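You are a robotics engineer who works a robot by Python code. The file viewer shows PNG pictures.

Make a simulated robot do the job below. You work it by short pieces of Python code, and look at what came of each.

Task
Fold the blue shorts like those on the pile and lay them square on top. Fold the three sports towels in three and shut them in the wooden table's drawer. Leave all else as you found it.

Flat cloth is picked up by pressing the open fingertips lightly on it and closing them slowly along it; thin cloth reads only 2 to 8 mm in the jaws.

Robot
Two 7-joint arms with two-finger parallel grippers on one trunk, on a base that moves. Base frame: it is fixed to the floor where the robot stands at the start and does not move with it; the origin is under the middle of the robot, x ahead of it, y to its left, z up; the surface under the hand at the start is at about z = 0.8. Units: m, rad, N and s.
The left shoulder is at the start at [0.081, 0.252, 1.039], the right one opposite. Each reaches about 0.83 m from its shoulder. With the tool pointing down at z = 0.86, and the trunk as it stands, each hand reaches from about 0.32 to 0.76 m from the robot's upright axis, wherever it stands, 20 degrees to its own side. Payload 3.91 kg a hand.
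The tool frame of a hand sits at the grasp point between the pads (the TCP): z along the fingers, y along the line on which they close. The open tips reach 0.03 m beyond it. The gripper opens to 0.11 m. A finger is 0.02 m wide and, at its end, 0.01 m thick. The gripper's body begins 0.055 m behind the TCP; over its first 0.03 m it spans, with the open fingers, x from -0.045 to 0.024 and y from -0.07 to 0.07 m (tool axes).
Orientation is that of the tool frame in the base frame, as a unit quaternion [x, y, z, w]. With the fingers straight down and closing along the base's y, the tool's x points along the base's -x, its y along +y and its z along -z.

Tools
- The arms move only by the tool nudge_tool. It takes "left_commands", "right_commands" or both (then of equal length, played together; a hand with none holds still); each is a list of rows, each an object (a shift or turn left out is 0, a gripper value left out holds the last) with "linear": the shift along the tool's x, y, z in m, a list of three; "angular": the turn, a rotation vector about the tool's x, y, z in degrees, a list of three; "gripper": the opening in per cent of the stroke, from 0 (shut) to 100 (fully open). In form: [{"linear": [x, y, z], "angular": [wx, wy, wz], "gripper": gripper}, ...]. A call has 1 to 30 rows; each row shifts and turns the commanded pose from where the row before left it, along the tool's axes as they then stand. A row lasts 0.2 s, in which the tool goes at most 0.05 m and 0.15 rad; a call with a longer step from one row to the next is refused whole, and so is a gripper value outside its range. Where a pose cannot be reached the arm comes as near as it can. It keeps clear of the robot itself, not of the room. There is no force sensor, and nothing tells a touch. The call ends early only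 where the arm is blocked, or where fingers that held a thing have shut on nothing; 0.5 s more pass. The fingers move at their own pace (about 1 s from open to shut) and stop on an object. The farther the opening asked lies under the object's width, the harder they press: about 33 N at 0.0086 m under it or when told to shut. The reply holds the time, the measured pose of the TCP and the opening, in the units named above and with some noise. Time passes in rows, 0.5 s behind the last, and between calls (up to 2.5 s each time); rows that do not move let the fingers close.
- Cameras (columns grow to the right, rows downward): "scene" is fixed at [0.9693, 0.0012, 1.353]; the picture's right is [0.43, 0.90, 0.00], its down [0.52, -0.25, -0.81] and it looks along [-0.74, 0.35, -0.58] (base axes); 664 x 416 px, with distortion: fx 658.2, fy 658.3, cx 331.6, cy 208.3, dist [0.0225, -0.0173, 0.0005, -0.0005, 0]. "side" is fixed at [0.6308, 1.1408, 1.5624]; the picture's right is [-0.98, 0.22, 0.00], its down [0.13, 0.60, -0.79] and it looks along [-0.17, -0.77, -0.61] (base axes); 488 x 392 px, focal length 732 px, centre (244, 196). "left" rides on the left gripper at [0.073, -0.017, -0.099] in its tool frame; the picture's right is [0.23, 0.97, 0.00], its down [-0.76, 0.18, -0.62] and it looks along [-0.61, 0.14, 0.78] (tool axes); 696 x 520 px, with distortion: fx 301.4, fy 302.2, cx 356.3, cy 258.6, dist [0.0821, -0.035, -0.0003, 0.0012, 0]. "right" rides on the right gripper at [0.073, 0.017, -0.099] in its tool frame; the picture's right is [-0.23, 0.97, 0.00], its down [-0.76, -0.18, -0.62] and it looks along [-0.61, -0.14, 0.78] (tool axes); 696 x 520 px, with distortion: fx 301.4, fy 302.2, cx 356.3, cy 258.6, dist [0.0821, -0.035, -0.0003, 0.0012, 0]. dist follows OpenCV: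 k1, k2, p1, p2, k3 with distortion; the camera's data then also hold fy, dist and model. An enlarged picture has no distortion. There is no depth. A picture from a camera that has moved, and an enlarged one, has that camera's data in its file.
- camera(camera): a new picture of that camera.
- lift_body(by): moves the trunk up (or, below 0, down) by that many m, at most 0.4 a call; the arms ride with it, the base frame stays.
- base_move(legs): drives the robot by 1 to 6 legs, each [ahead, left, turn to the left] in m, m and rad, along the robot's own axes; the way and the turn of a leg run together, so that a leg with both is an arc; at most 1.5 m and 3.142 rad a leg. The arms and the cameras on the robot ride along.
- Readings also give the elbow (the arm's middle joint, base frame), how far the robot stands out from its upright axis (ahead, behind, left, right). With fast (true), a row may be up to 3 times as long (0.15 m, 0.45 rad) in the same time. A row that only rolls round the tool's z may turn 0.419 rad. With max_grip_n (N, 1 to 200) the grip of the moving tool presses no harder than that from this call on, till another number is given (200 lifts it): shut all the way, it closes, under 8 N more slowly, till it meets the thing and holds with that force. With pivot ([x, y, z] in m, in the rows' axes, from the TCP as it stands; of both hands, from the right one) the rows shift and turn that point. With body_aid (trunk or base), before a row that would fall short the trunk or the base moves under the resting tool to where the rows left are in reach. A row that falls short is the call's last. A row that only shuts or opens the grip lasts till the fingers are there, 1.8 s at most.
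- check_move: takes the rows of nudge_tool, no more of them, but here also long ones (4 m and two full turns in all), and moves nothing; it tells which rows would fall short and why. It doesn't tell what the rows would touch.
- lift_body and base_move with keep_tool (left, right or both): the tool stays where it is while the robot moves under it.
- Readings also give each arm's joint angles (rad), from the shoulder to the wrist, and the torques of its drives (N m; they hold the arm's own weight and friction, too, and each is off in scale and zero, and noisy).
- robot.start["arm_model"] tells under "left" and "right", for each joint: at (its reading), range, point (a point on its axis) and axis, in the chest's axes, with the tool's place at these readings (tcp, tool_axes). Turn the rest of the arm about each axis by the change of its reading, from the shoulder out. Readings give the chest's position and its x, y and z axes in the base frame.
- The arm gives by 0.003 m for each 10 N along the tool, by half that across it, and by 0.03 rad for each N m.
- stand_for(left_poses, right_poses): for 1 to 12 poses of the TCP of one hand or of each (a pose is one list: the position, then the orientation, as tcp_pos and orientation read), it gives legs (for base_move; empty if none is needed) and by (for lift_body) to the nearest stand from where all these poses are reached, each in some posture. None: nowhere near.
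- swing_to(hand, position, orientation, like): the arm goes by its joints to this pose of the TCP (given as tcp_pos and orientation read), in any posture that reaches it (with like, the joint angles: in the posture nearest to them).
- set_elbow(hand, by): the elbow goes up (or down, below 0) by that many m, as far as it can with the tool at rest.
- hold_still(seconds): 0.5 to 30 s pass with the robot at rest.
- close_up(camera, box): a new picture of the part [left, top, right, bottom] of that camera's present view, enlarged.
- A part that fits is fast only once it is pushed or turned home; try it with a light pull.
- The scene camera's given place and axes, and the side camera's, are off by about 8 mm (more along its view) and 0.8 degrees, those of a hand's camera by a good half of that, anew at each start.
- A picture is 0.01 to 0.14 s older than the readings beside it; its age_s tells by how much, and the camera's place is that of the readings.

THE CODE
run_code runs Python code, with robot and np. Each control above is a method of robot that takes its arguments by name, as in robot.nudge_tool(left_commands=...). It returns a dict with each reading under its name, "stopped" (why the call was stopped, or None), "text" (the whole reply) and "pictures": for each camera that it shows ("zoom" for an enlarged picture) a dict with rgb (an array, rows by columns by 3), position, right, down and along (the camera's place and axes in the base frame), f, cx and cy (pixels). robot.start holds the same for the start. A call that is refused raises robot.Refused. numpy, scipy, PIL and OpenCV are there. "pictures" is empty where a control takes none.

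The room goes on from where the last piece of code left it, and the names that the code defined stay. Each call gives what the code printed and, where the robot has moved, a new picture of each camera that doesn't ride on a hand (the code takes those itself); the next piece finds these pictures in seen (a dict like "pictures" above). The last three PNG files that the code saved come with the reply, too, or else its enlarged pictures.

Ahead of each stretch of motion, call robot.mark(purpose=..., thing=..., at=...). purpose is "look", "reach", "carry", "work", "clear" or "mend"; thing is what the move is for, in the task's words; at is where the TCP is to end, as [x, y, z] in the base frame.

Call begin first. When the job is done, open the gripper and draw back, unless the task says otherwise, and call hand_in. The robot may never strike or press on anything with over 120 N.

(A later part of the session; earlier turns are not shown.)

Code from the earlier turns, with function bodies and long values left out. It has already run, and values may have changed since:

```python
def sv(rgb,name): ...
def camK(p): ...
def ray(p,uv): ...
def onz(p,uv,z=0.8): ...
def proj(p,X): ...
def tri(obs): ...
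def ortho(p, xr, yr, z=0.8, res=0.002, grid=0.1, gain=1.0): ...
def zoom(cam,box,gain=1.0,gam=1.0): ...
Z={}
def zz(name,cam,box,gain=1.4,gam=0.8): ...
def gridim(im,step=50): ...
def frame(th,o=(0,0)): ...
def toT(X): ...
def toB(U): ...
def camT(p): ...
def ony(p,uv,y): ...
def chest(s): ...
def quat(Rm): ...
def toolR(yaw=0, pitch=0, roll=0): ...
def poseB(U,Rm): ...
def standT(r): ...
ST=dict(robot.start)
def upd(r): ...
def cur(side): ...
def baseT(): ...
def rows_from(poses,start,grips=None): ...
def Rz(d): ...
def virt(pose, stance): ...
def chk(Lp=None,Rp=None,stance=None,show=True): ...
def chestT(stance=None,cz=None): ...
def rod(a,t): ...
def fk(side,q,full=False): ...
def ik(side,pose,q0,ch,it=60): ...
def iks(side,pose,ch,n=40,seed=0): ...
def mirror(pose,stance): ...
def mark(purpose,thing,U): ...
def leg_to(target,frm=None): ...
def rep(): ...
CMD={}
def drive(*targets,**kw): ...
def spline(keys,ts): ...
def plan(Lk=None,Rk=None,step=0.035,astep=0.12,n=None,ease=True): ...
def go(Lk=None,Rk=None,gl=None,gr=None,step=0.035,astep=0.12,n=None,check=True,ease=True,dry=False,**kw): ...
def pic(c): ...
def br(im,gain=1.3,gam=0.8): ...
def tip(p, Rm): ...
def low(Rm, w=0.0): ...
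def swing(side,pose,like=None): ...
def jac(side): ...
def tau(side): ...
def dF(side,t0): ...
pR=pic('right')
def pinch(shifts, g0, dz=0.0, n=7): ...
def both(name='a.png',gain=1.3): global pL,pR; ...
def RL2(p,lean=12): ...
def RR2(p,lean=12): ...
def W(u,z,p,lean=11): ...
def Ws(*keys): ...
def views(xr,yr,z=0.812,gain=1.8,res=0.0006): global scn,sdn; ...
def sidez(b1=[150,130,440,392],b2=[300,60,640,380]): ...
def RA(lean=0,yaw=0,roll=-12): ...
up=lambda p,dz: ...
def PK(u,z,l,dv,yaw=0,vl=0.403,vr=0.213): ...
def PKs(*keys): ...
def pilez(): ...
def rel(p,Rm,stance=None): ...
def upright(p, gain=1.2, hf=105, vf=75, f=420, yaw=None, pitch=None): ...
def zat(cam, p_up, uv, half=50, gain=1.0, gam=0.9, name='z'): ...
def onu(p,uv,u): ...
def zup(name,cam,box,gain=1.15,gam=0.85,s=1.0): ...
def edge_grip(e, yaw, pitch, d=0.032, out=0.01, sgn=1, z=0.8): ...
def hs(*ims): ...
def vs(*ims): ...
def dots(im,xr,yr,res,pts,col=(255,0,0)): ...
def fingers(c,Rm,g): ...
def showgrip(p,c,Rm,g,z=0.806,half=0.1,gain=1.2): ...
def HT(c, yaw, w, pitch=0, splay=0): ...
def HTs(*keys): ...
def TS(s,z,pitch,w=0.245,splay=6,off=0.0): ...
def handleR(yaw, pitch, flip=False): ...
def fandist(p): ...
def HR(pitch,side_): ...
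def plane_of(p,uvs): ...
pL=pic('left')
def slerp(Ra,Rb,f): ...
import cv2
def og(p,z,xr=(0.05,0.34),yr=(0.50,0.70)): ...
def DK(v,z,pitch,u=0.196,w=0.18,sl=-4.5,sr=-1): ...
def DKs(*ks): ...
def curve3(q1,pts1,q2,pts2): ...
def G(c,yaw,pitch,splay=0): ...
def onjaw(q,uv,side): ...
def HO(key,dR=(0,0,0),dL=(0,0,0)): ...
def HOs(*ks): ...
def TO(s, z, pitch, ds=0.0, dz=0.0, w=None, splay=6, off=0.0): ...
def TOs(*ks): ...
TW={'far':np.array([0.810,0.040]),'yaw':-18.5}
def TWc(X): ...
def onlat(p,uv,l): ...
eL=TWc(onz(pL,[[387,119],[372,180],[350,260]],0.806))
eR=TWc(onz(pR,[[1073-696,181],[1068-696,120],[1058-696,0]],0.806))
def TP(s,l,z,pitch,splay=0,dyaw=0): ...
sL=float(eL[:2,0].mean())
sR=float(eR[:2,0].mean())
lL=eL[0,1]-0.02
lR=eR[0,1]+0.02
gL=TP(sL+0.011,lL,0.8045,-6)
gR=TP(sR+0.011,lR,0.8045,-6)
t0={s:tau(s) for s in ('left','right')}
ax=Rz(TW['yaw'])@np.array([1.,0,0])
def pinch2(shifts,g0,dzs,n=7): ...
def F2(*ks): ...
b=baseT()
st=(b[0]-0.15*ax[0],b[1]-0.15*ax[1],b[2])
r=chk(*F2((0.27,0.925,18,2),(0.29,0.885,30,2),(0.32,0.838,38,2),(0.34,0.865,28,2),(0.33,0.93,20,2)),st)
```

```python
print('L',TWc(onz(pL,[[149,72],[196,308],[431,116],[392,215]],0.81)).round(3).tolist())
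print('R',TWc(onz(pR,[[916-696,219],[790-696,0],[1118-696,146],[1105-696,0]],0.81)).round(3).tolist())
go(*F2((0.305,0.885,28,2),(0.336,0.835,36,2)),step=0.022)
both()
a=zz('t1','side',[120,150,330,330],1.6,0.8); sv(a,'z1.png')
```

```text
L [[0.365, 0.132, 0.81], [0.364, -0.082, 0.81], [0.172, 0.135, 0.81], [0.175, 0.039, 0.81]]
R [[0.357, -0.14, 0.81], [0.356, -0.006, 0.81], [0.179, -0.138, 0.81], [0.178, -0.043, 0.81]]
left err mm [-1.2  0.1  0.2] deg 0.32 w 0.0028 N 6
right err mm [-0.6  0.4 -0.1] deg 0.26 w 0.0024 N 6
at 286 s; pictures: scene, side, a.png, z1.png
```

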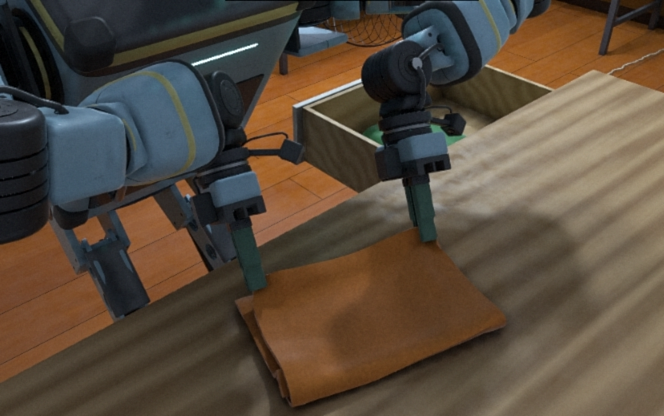

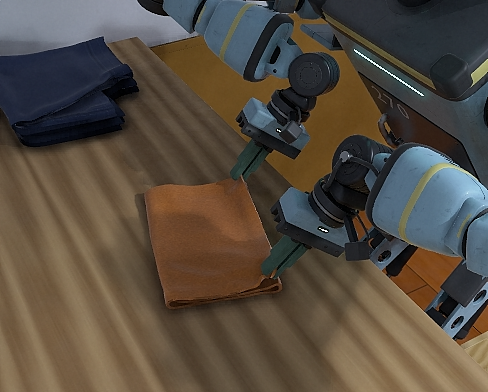

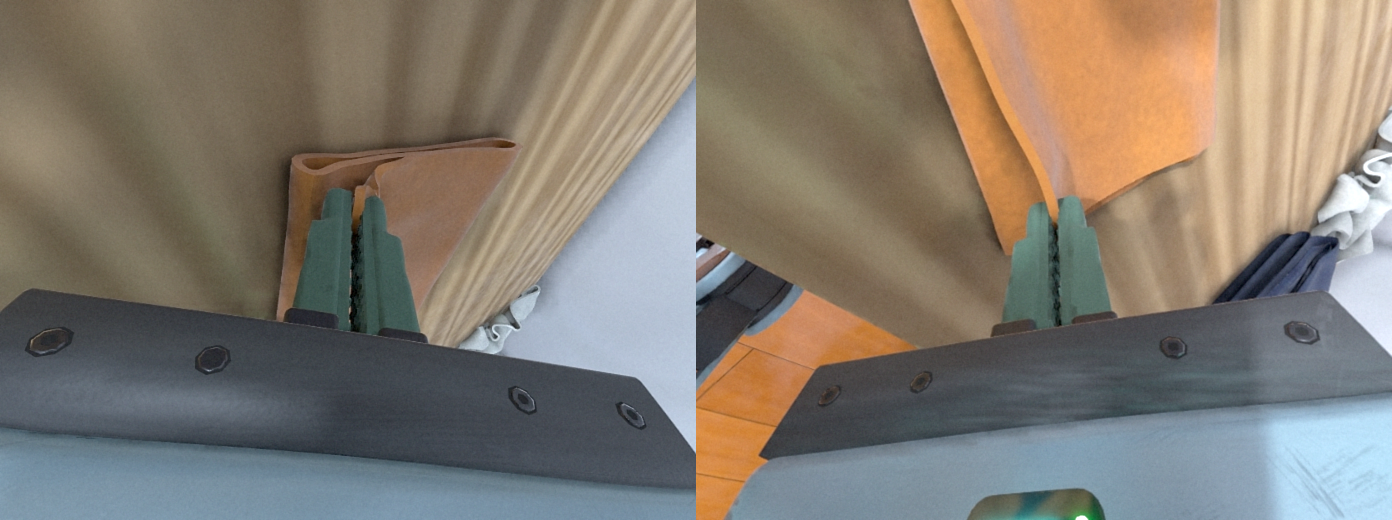

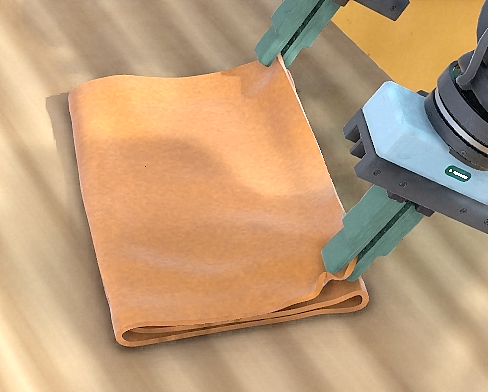

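```python
hv=HT(*TS(0.352,0.885,9,0.18,0))
mark('clear','orange sports towel',hv[0][0])
go(*F2((0.342,0.843,34,2)),gl=[10,36,36],gr=[10,36,36],n=3)
Lk,Rk=F2((0.356,0.862,26,2))
go(Lk+[hv[0]],Rk+[hv[1]],gl=[36,40,56],gr=[36,40,56],step=0.022)
both(); views((0.38,0.72),(-0.05,0.34),z=0.815,gain=1.4,res=0.0006)
a=zz('t1','scene',[220,220,520,416],1.8,0.8); sv(a,'z1.png')
```

```text
left err mm [-0.8  0.7 -0.1] deg 0.14 w 0.0399 N 3
right err mm [-0.3  0.4  0. ] deg 0.31 w 0.0395 N 3
left err mm [-0.8  0.5 -0. ] deg 0.26 w 0.0616 N 5
right err mm [-0.2  0.6  0.1] deg 0.32 w 0.0616 N 5
at 288 s; pictures: scene, side, a.png, o.png, z1.png
```

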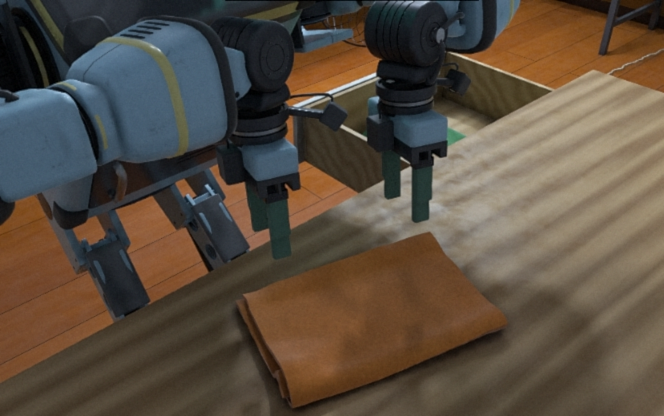

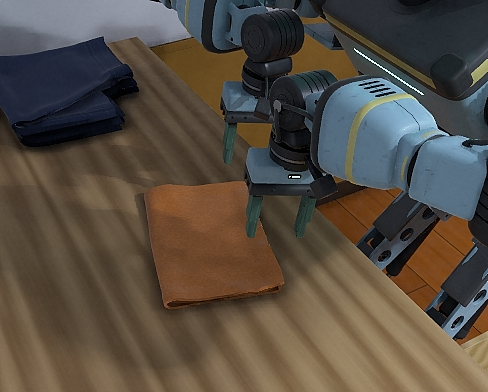

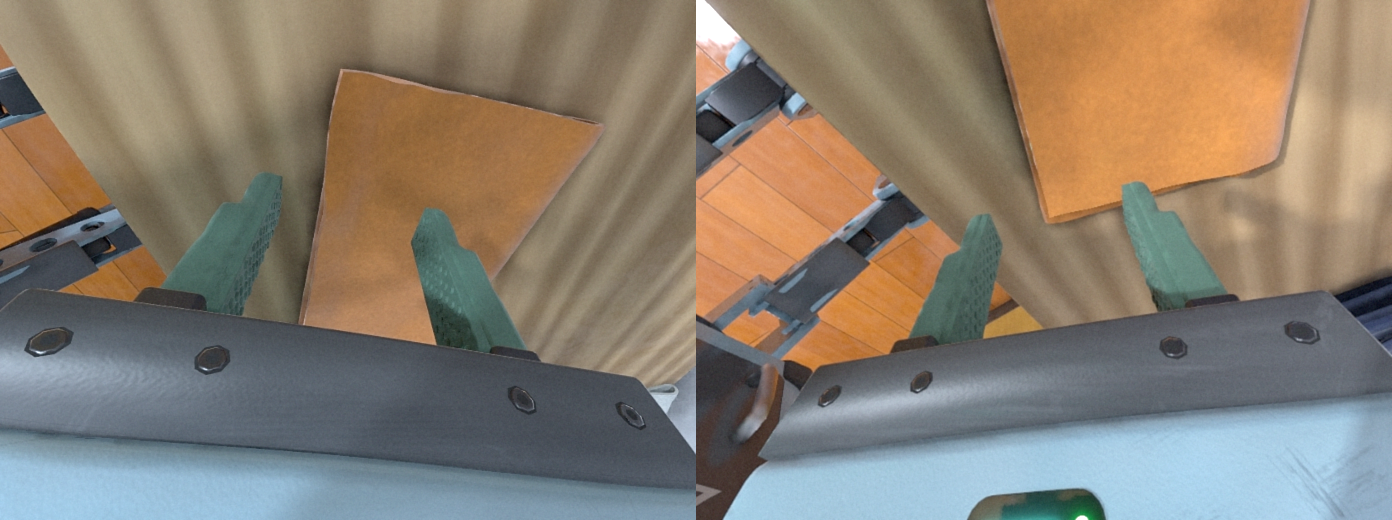

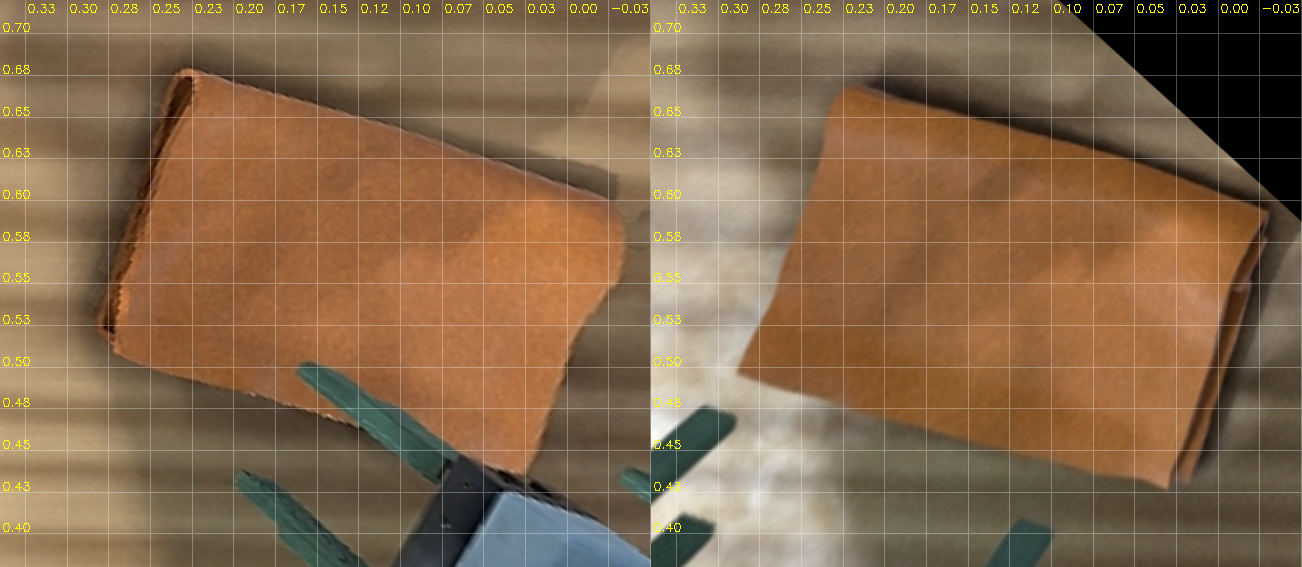

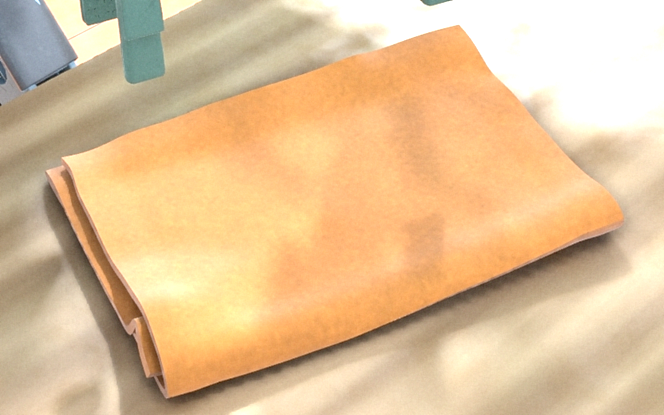

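```python
eL=TWc(onz(pL,[[340,70],[326,160],[310,260],[602,124]],0.816)); eR=TWc(onz(pR,[[1046-696,222],[1020-696,130],[987-696,0],[1279-696,160]],0.816)); print(eL.round(4),eR.round(4))
sL=float(eL[1,0]); sR=float(eR[1,0]); lc=(eL[0,1]+eR[0,1])/2; print(sL,sR,lc)
gL=TP(sL-0.0195,lc+0.09,0.8075,9); gR=TP(sR-0.0195,lc-0.09,0.8065,9)
mark('reach','orange sports towel',gL[0])
t0={s:tau(s) for s in ('left','right')}
go([up(gL,0.025),gL],[up(gR,0.025),gR],step=0.022)
print([dF(s,t0[s]).round(1) for s in t0]); both()
```

```text
[[0.3616 0.1367 0.816 ]
 [0.3612 0.0866 0.816 ]
 [0.3607 0.0005 0.816 ]
 [0.1797 0.1395 0.816 ]] [[ 0.3566 -0.1333  0.816 ]
 [ 0.3567 -0.066   0.816 ]
 [ 0.355  -0.0064  0.816 ]
 [ 0.1802 -0.1382  0.816 ]]
0.3612450676891991 0.35665195668362637 0.0016995324987092997
left err mm [-0.3  0.3  1.8] deg 0.28 w 0.0616 N 4
right err mm [-0.5 -0.2  0.4] deg 0.21 w 0.0616 N 4
[array([ 2. , -0.7,  2.6]), array([ 3.6,  1.6, -2.7])]
at 290 s; pictures: scene, side, a.png
```

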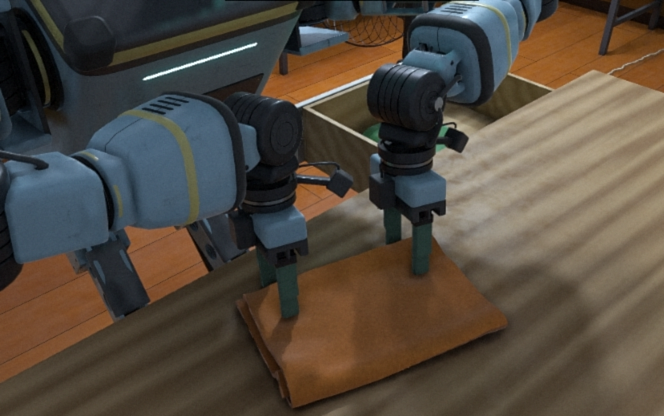

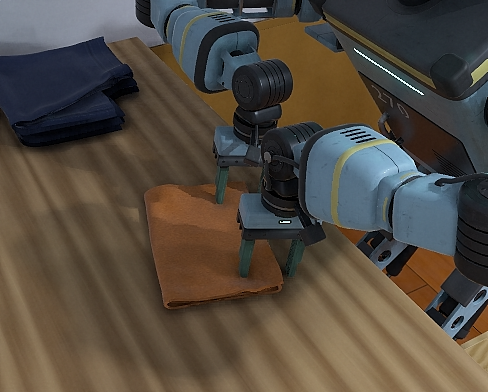

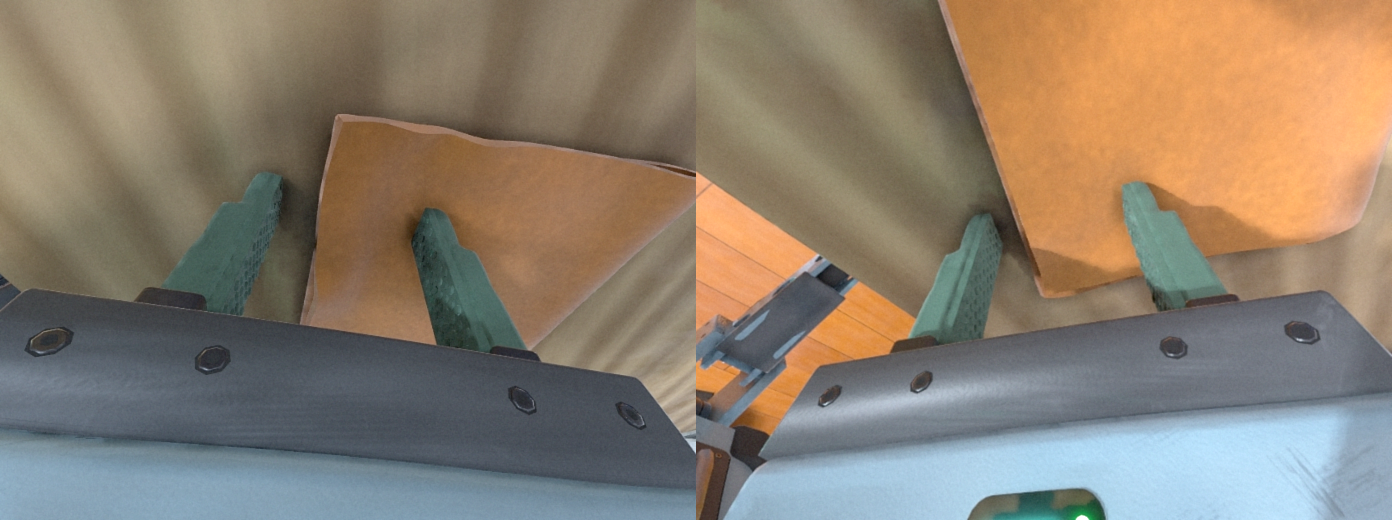

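```python
pinch2({'left':0.024*ax+[0,0,0.0005],'right':0.024*ax+[0,0,-0.0005]},56,{'left':0.0005,'right':-0.001},n=8)
both()
a=zz('g1','side',[170,150,340,320],1.5,0.8); b=zz('g2','scene',[210,190,470,400],1.5,0.8)
sv(a,'z1.png'); sv(b,'z2.png')
```

```text
left err mm [-2.3  0.1  2.2] w 0.0129 None
right err mm [-1.3  0.6  2.1] w 0.0112 None
at 292 s; pictures: scene, side, a.png, z1.png, z2.png
```

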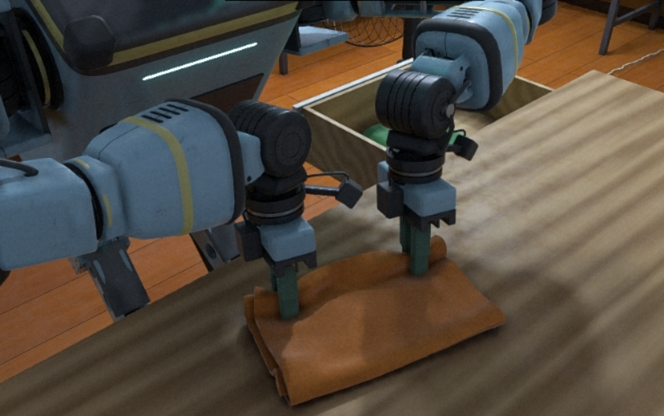

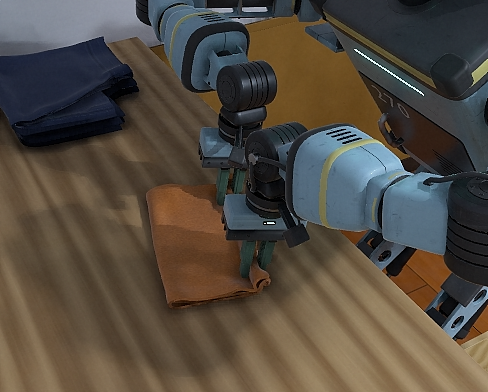

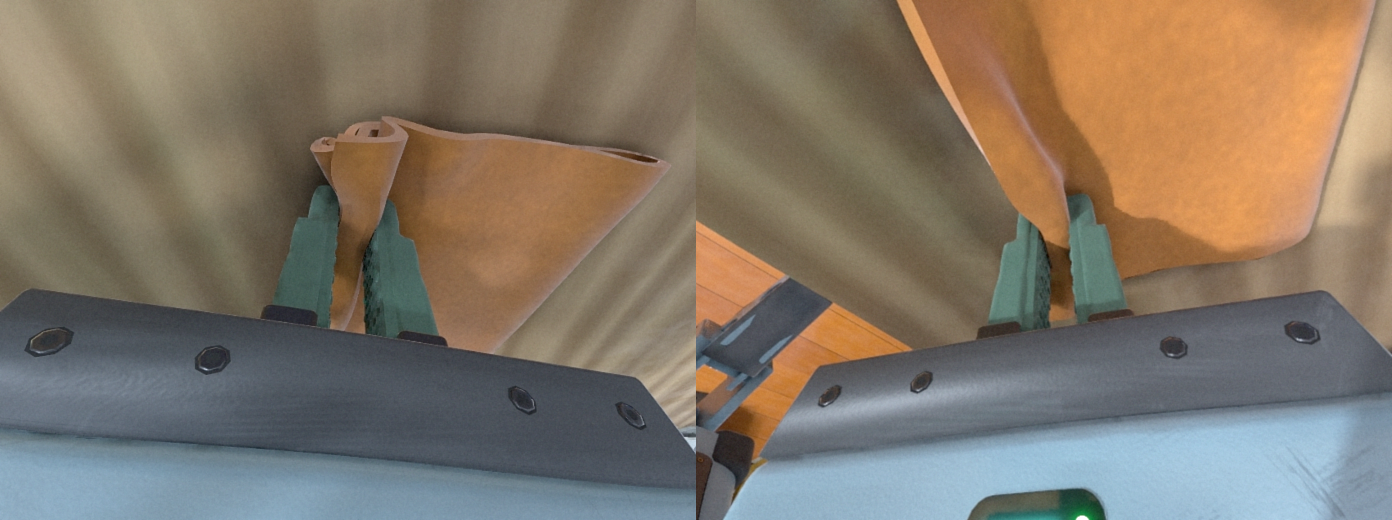

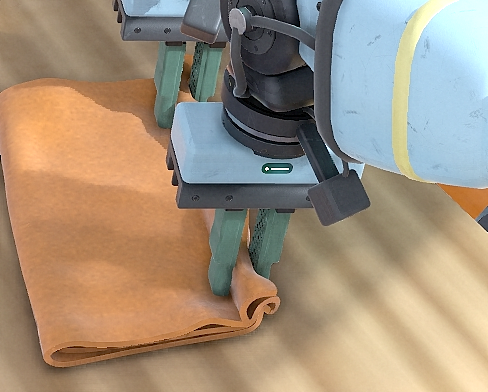

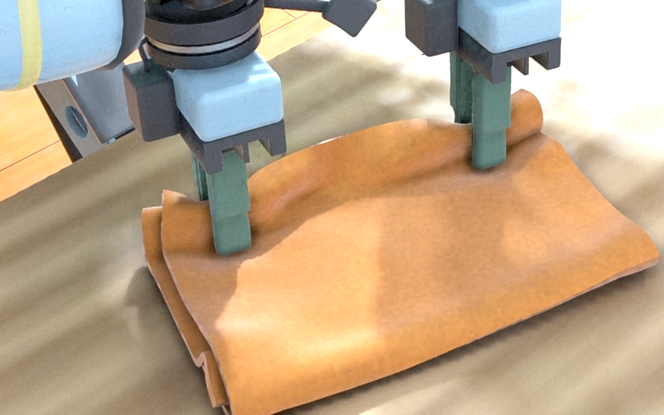

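```python
cL,cR=CMD['left'],CMD['right']
ctr=(cL[0]+0.03*cL[1][:,2]+cR[0]+0.03*cR[1][:,2])/2; print(ctr)
yg=TW['yaw']; b=baseT()
Lk,Rk=HTs((ctr+0.008*ax+[0,0,0.04],yg,0.18,9,0),(ctr+0.04*ax+[0,0,0.11],yg,0.18,10,0),(ctr+0.085*ax+[0,0,0.175],yg+5,0.18,12,0),([b[0]+0.555,b[1]-0.045,1.015],0,0.18,14,0))
mark('carry','orange sports towel',[0.196,0.63,0.73])
go(Lk,Rk,step=0.028)
both()
a=zz('g1','side',[100,40,340,300],1.5,0.8); sv(a,'z1.png')
```

```text
[0.51139198 0.14170499 0.80675   ]
left err mm [-0.8  0.3 -0.6] deg 0.27 w 0.0115 N 10
right err mm [-0.6 -0.1 -0.3] deg 0.22 w 0.0105 N 10
at 296 s; pictures: scene, side, a.png, z1.png
```

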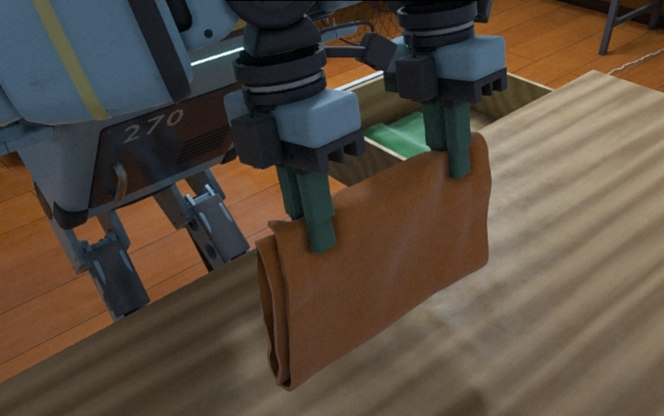

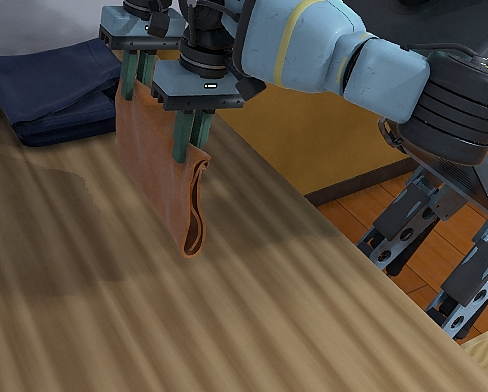

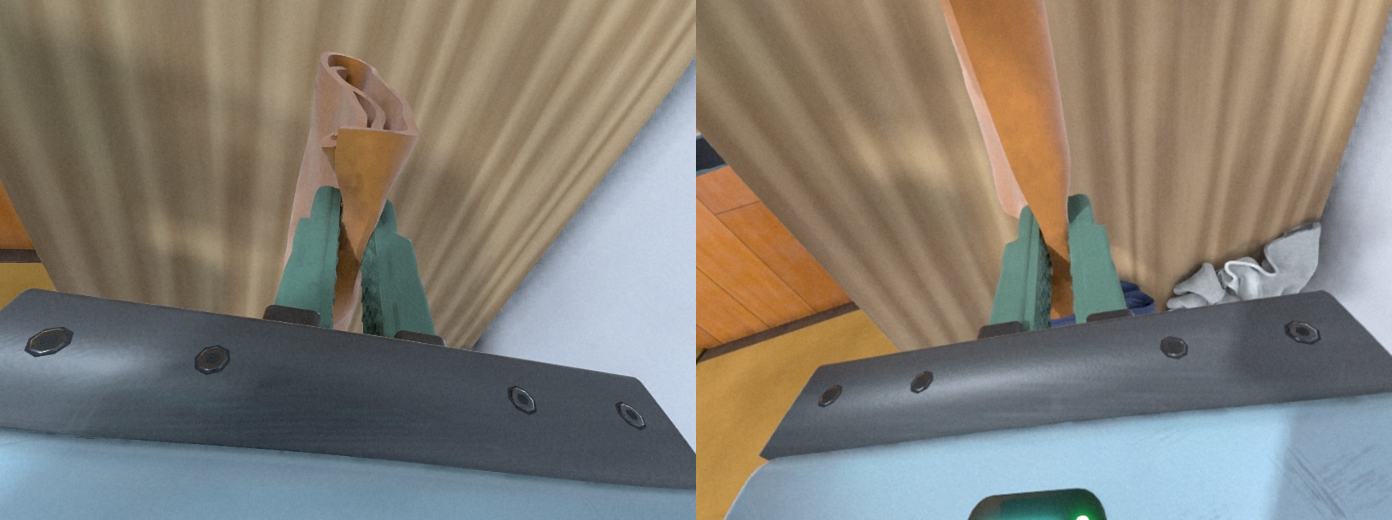

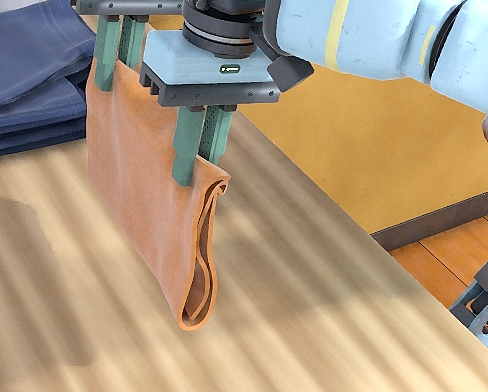

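```python
sc,sd=pic('scene'),pic('side')
print(tri([(sc,[488,263]),(sd,[190,258])]))
a=zz('w2','right',[460,200,640,335],1.0,1.0); sv(a,'z1.png')
drive((0.128,0.20,91)); rep(); both()
```

```text
(array([0.63182527, 0.22227154, 0.88087572]), [0.0009288711878594441, 0.0009288711878593524])
left [0.0666 0.7451 1.0432] z [-0.01  0.24 -0.97] y [-0.02  0.97  0.24] w 0.0095 q [ 2.62  0.31 -1.63  1.52  1.77 -1.59 -0.36] elb [-0.21  0.56  1.18]
right [0.2464 0.7494 1.0433] z [-0.01  0.25 -0.97] y [-0.02  0.97  0.25] w 0.007 q [ 2.5   0.53 -1.48  1.66 -1.47  1.71 -0.44] elb [0.51 0.57 1.15]
base [ 0.127  0.199 91.117] chest [0.124 0.261 1.051] t 302.0 stopped None
at 303 s; pictures: scene, side, z1.png, a.png
```

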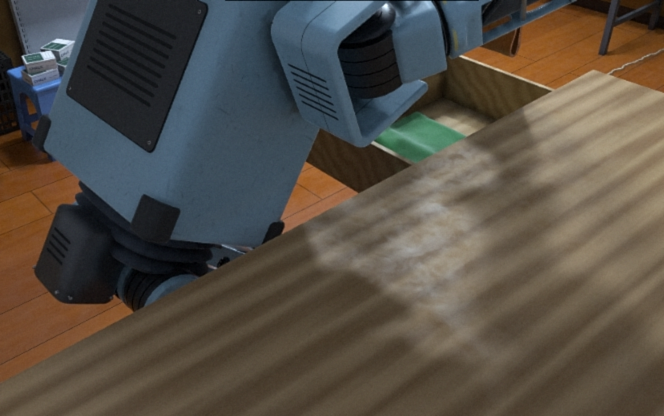

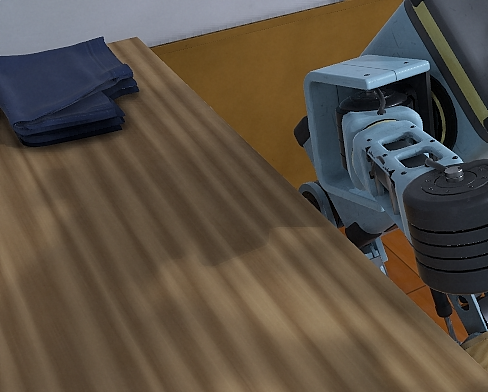

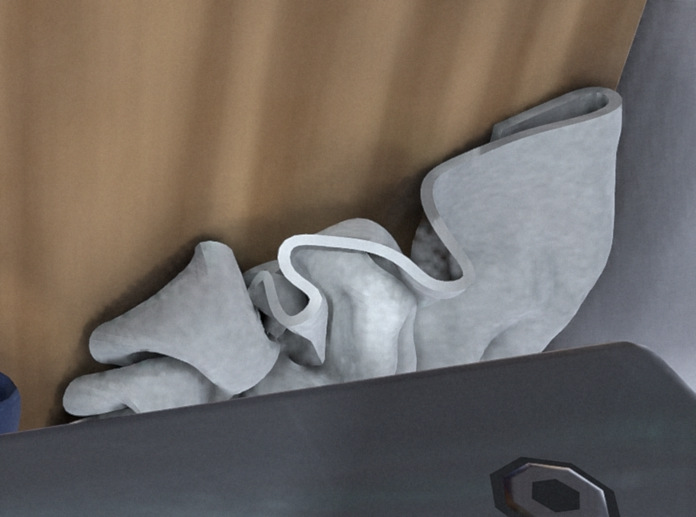

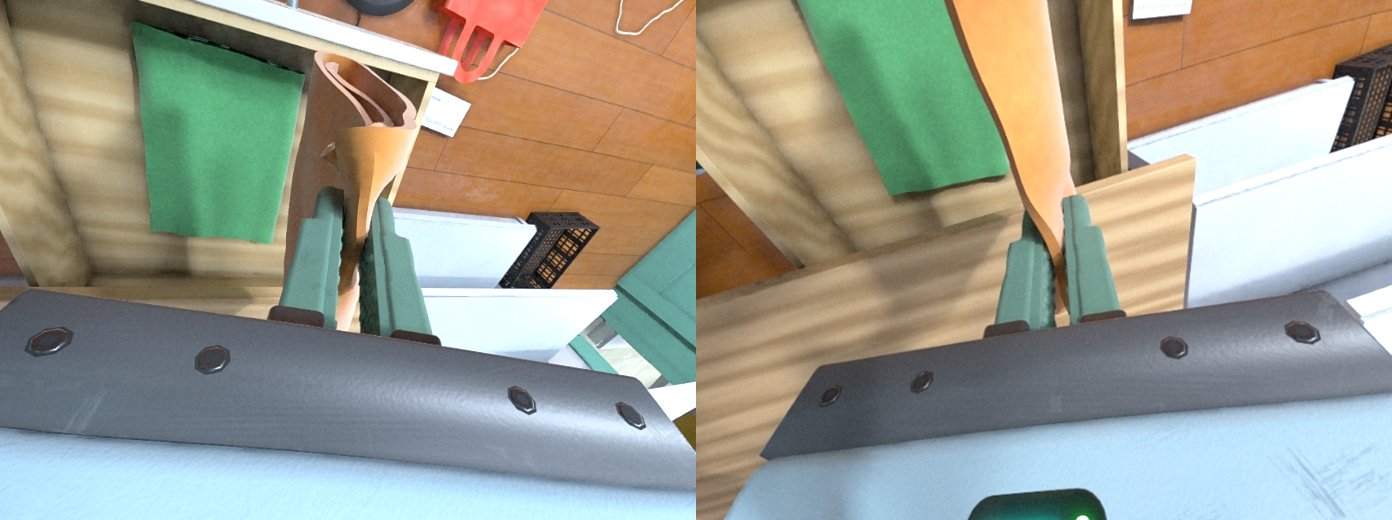

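```python
def DK(v,z,pitch,u=0.197,w=0.18,sl=-3.5,sr=-1,yaw=88):
    L,_=HT([u,v,z],yaw,w,pitch,sl); _,R=HT([u,v,z],yaw,w,pitch,sr); return L,R
go(*DKs((0.748,0.93,14),(0.745,0.86,14),(0.738,0.822,14),(0.702,0.792,16),(0.668,0.762,19),(0.649,0.725,22),(0.643,0.704,24)),step=0.024)
rep(); both()
```

```text
left err mm [ 0.2 -0.3 -0.2] deg 0.34 w 0.0095 N 16
right err mm [-0.2 -1.4  0.4] deg 0.26 w 0.007 N 16
left [0.1087 0.6336 0.7312] z [-0.05  0.4  -0.91] y [0.04 0.91 0.4 ] w 0.0095 q [ 2.2   0.14 -2.05  1.99  1.02 -1.31  0.4 ] elb [-0.15  0.61  1.04]
right [0.2858 0.6263 0.7318] z [ 0.03  0.4  -0.92] y [0.03 0.91 0.4 ] w 0.007 q [ 1.97  0.76 -1.88  2.31 -2.38  1.43  0.18] elb [0.58 0.54 0.98]
base [ 0.127  0.199 91.117] chest [0.124 0.261 1.051] t 307.0 stopped None
at 307 s; pictures: scene, side, a.png
```

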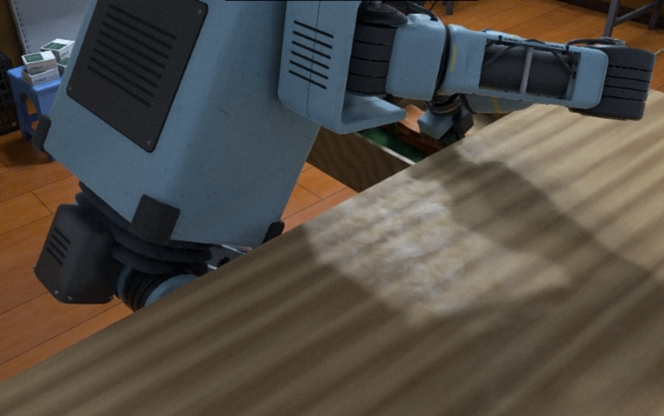

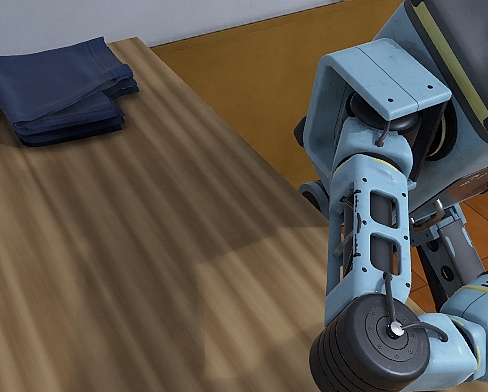

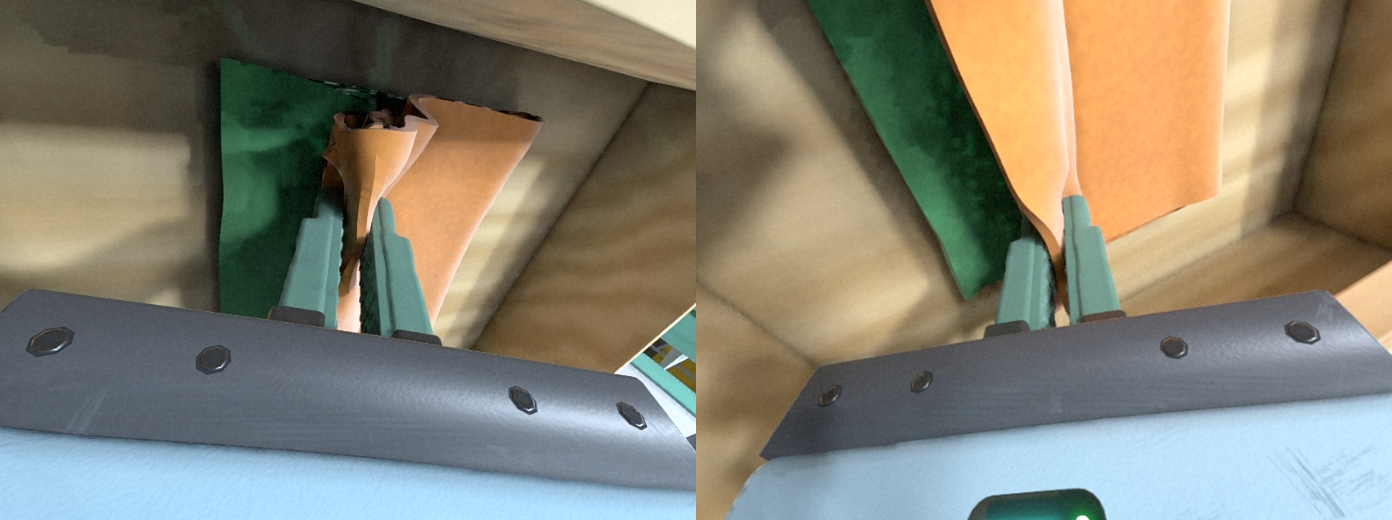

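```python
print(onz(pL,[[543,120],[435,320]],0.69).round(3),onz(pR,[[1221-696,195],[1229-696,0]],0.69).round(3))
mark('clear','orange sports towel',[0.285,0.61,0.87])
go(*DKs((0.633,0.707,24),(0.621,0.711,24)),gl=[8,32,58],gr=[8,32,58],n=5)
both('a0.png')
go(*DKs((0.603,0.735,23),(0.598,0.78,18),(0.62,0.85,12)),step=0.028)
rep(); both()
sv(np.hstack([ortho(p,(0.0,0.42),(0.5,0.88),z=0.695,res=0.0007,grid=0.025) for p in (pL,pR)]),'o.png')
```

```text
[[0.06  0.762 0.69 ]
 [0.229 0.757 0.69 ]] [[0.34  0.76  0.69 ]
 [0.235 0.751 0.69 ]]
left err mm [-0.1  0.2 -0.3] deg 0.24 w 0.0637 N 5
right err mm [ 0.6 -1.2 -0.1] deg 0.19 w 0.0633 N 5
left err mm [-0.2  0.1 -0.6] deg 0.32 w 0.0637 N 6
right err mm [ 0.4 -0.8  0.3] deg 0.25 w 0.0633 N 6
left [0.1085 0.6169 0.8787] z [-0.05  0.21 -0.98] y [0.04 0.98 0.21] w 0.0637 q [ 2.42  0.24 -1.75  2.02  1.56 -1.44  0.14] elb [-0.18  0.59  1.12]
right [0.2866 0.6098 0.8796] z [ 0.03  0.2  -0.98] y [0.04 0.98 0.2 ] w 0.0633 q [ 2.27  0.8  -1.6   2.34 -1.69  1.58  0.03] elb [0.59 0.54 1.07]
base [ 0.127  0.199 91.117] chest [0.124 0.261 1.052] t 310.3 stopped None
at 310 s; pictures: scene, side, a0.png, a.png, o.png
```

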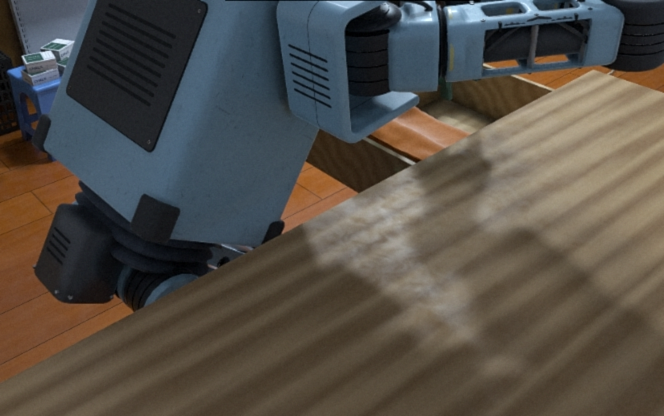

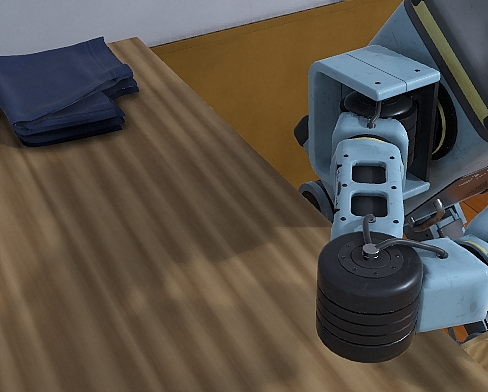

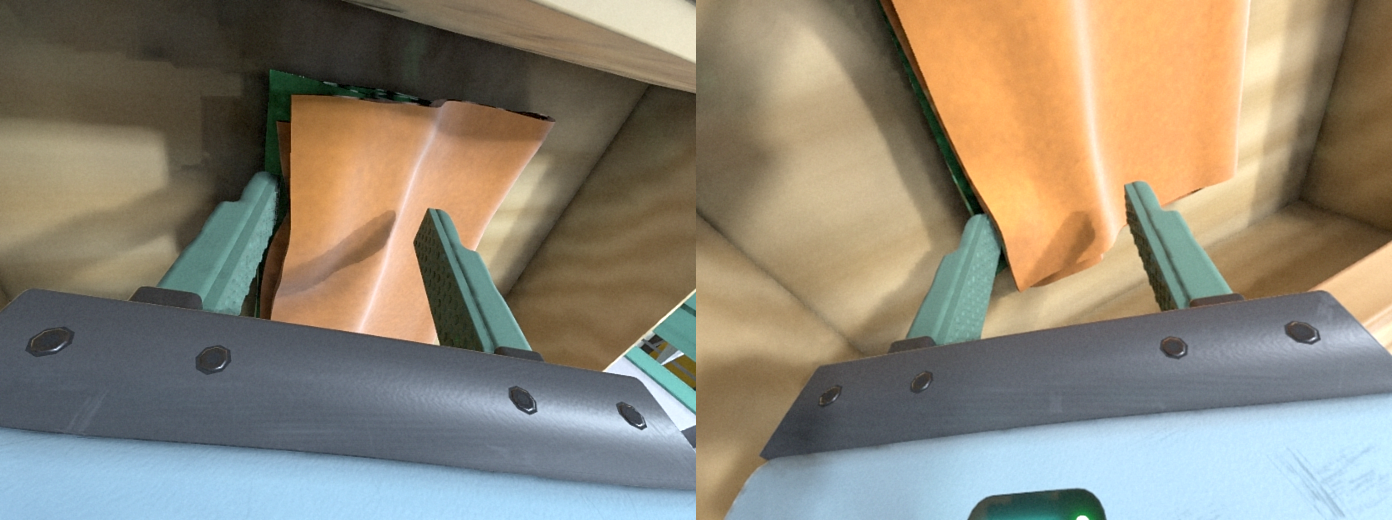

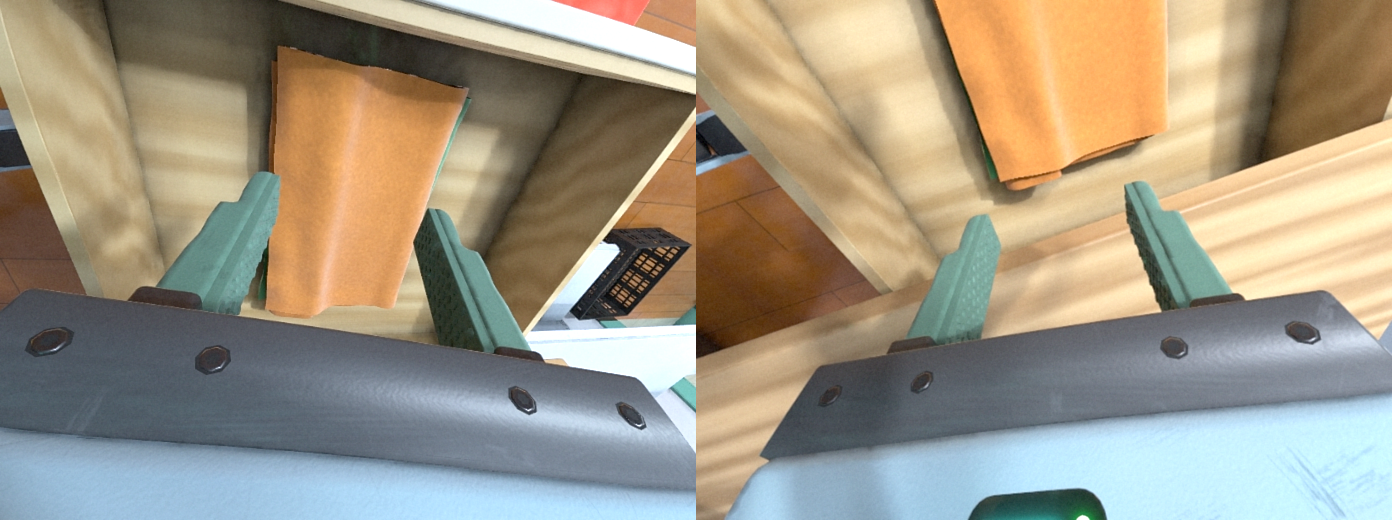

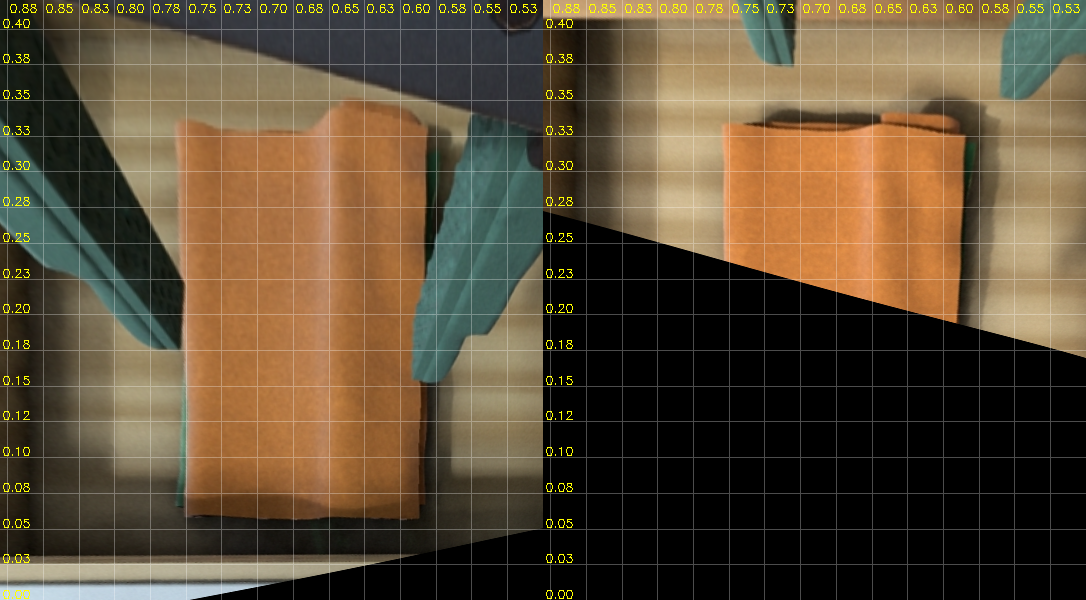

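```python
a=zz('t1','right',[270,90,490,220],1.0,1.0); b=zz('t2','left',[255,20,490,130],1.2,0.7); c=zz('t3','scene',[350,90,490,180],1.5,0.8)
d=zz('t4','left',[245,240,420,340],1.0,1.0)
sv(np.vstack([np.hstack([a[:400],d[:400]]) if a.shape[0]>=400 and d.shape[0]>=400 else np.hstack([cv2.resize(a,(696,400)),cv2.resize(d,(696,400))]),np.hstack([cv2.resize(b,(696,326)),cv2.resize(c,(696,447))[:326]])]),'z1.png')
print(a.shape,d.shape)
```

```text
(517, 696, 3) (517, 696, 3)
at 310 s; pictures: z1.png
```

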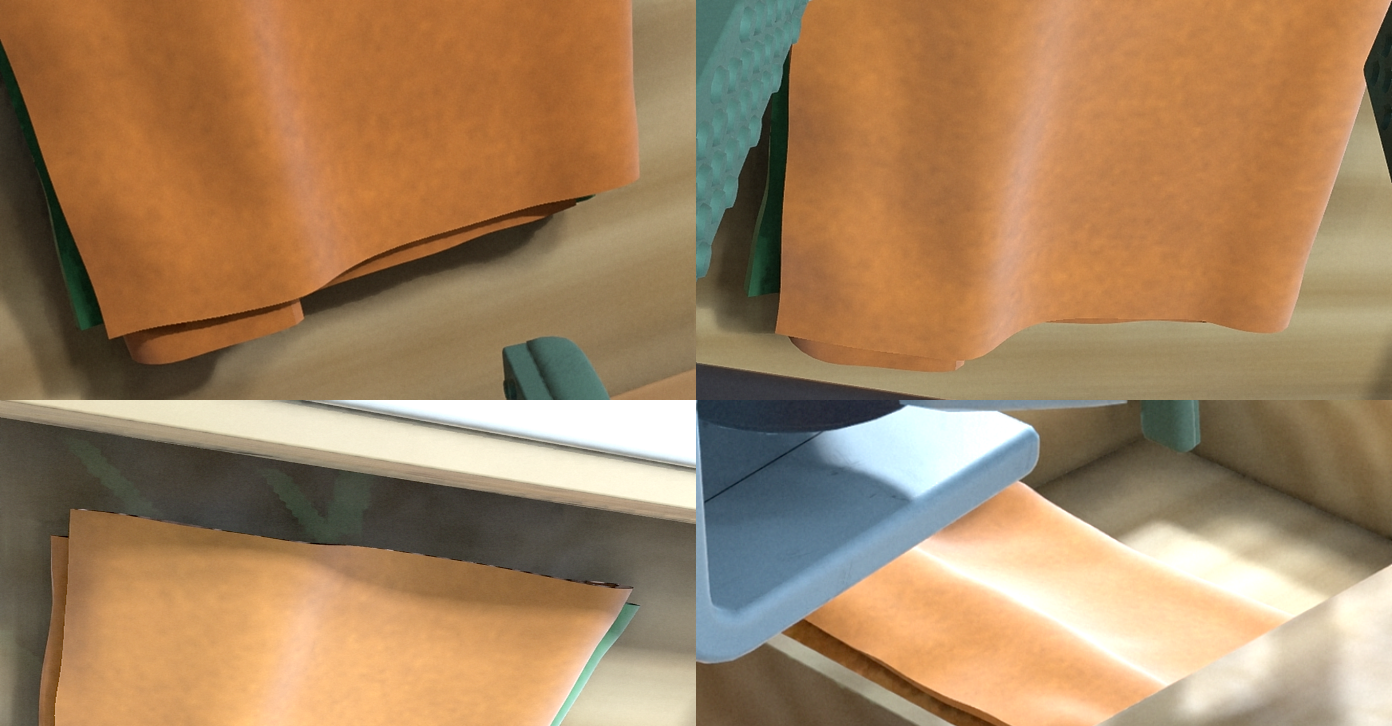

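```python
q1,q4=camT(Z['t1']),camT(Z['t4'])
for nm,a,b in [('near corner',[108,337],[81,332]),('pleat tip',[303,319],[268,368]),('green corner',[79,329],[53,295]),('far corner',[638,180],[592,329]),('ridge',[300,294],[275,358])]:
    X,e=tri([(q1,a),(q4,b)]); print(nm,X.round(4),round(e[0],4))
E=curve3(q1,[[150,327],[200,316],[260,304],[310,290],[340,272],[400,250],[480,226],[560,200],[620,184]],q4,[[81,332],[150,343],[220,353],[275,358],[300,347],[330,327],[380,319],[450,319],[510,322],[560,332],[592,329]])
```

```text
near corner [0.3224 0.5838 0.703 ] 0.0018
pleat tip [0.3339 0.6409 0.7099] 0.0007
green corner [0.3242 0.5749 0.6848] 0.0017
far corner [0.3337 0.7558 0.6962] 0.0019
ridge [0.3243 0.6415 0.7146] 0.0006
[150, 327] [0.321 0.598 0.709] 0.0
[200, 316] [0.322 0.613 0.712] 0.0001
[260, 304] [0.323 0.63  0.714] 0.0001
[310, 290] [0.326 0.646 0.711] 0.0001
[340, 272] [0.327 0.657 0.703] 0.0001
[400, 250] [0.331 0.678 0.692] 0.0001
[480, 226] [0.333 0.705 0.691] 0.0001
[560, 200] [0.332 0.729 0.695] 0.0001
[620, 184] [0.332 0.746 0.7  ] 0.0001
at 310 s; pictures: none, as the robot has not moved
```

```python
q3=camT(Z['t3']); c=Z['t3']['rgb']; print(np.array(c).shape)
sv(gridim(np.clip((np.array(c)/255.)**0.9*1.15*255,0,255).astype(np.uint8)),'z1.png')
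pl=pL
# plane sweep between the two hand pictures
zs=np.arange(0.68,0.73,0.002); xr,yr=(0.19,0.335),(0.58,0.76)
def hp(p,z):
    im=ortho(p,xr,yr,z=z,res=0.0005,grid=0).astype(np.float32); g=im.mean(2); return cv2.GaussianBlur(g,(0,0),1.5)-cv2.GaussianBlur(g,(0,0),6)
zz('tL','left',[255,180,440,330],1,1); zz('tR','right',[235,0,480,190],1,1); qa,qb=camT(Z['tL']),camT(Z['tR'])
S=[]
for z in zs:
    a,b=hp(qa,z),hp(qb,z); f=lambda x:cv2.GaussianBlur(x,(0,0),12); S.append(f(a*b)/np.sqrt(f(a*a)*f(b*b)+1e-6))
S=np.array(S); H=zs[S.argmax(0)]
np.set_printoptions(linewidth=200)
print((H[20::30,10::20]*1000).round().astype(int)); print(S.max(0)[20::30,10::20].round(1))
```

```text
(415, 664, 3)
[[684 680 684 690 690 692 692 694 694 694 680 680 720 718 716 720 720 720]
 [682 680 690 690 688 688 688 688 690 692 680 680 680 714 714 712 680 722]
 [682 684 716 688 686 686 686 686 686 688 682 684 708 692 692 692 728 728]
 [684 702 714 726 684 684 684 684 686 688 682 682 722 722 722 680 680 680]
 [684 702 710 684 684 684 684 684 686 686 686 684 726 728 728 684 680 728]
 [702 704 716 682 682 682 682 684 684 686 688 684 704 728 682 682 728 680]
 [708 680 684 684 702 680 680 682 684 686 686 682 682 724 682 682 680 680]
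 [680 680 684 702 720 704 680 722 704 724 680 704 722 682 714 712 680 680]
 [680 680 690 704 680 680 696 722 704 724 680 690 688 684 684 722 680 680]
 [680 680 700 688 682 704 706 680 706 704 680 690 686 702 708 708 714 694]]
[[ 0.7  0.2  0.3  0.3  0.5  0.4  0.6  0.7  0.7  0.4  0.7  0.4  0.2  0.4  0.4  0.6  0.7  0.7]
 [ 0.6  0.3  0.4  0.5  0.6  0.7  0.7  0.7  0.6  0.6  0.7  0.5  0.3  0.4  0.4  0.4  0.   0. ]
 [ 0.6  0.1  0.4  0.6  0.7  0.8  0.8  0.9  0.8  0.7  0.7  0.5  0.6  0.3  0.4  0.3  0.   0. ]
 [ 0.7  0.5  0.5  0.6  0.7  0.8  0.8  0.8  0.7  0.6  0.8  0.7  0.6  0.7  0.4  0.2 -0.  -0.1]
 [ 0.6  0.6  0.6  0.6  0.8  0.8  0.9  0.8  0.7  0.7  0.8  0.6  0.5  0.6  0.3  0.1 -0.2 -0.3]
 [ 0.4  0.4  0.5  0.4  0.7  0.9  0.9  0.8  0.7  0.7  0.7  0.5  0.4  0.4  0.4  0.3 -0.2 -0.3]
 [ 0.2  0.1  0.1  0.1  0.2  0.2  0.2  0.3  0.3  0.5  0.7  0.5  0.4  0.4  0.3  0.2 -0.   0. ]
 [ 0.   0.1  0.1  0.1  0.2  0.3  0.4  0.2  0.3  0.2  0.3  0.2  0.1  0.1  0.1  0.1  0.1  0.1]
 [ 0.   0.   0.   0.   0.   0.   0.1  0.1  0.1  0.2  0.1  0.2  0.4  0.3  0.2  0.2  0.2  0.1]
 [ 0.   0.   0.   0.   0.   0.   0.   0.   0.   0.  -0.   0.1  0.2  0.2  0.3  0.3  0.3  0.1]]
at 310 s; pictures: z1.png
```

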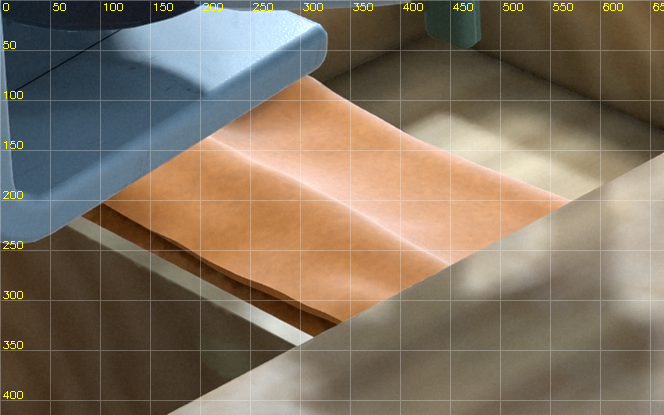

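```python
for nm,pts,v in [('ridge',[[210,137],[300,181],[380,226],[450,264]],0.648),('near',[[105,202],[200,253],[280,292],[342,322]],0.586),('far',[[310,75],[400,130],[490,172],[568,202]],0.745),('rim',[[80,217],[312,337]],0.472)]:
    print(nm,[ony(q3,p,v).round(3).tolist() for p in pts])
```

```text
ridge [[0.101, 0.648, 0.702], [0.156, 0.648, 0.701], [0.203, 0.648, 0.698], [0.243, 0.648, 0.696]]
near [[0.096, 0.586, 0.689], [0.154, 0.586, 0.688], [0.201, 0.586, 0.688], [0.236, 0.586, 0.689]]
far [[0.076, 0.745, 0.691], [0.134, 0.745, 0.684], [0.188, 0.745, 0.683], [0.232, 0.745, 0.685]]
rim [[0.192, 0.472, 0.764], [0.314, 0.472, 0.764]]
at 310 s; pictures: none, as the robot has not moved
```

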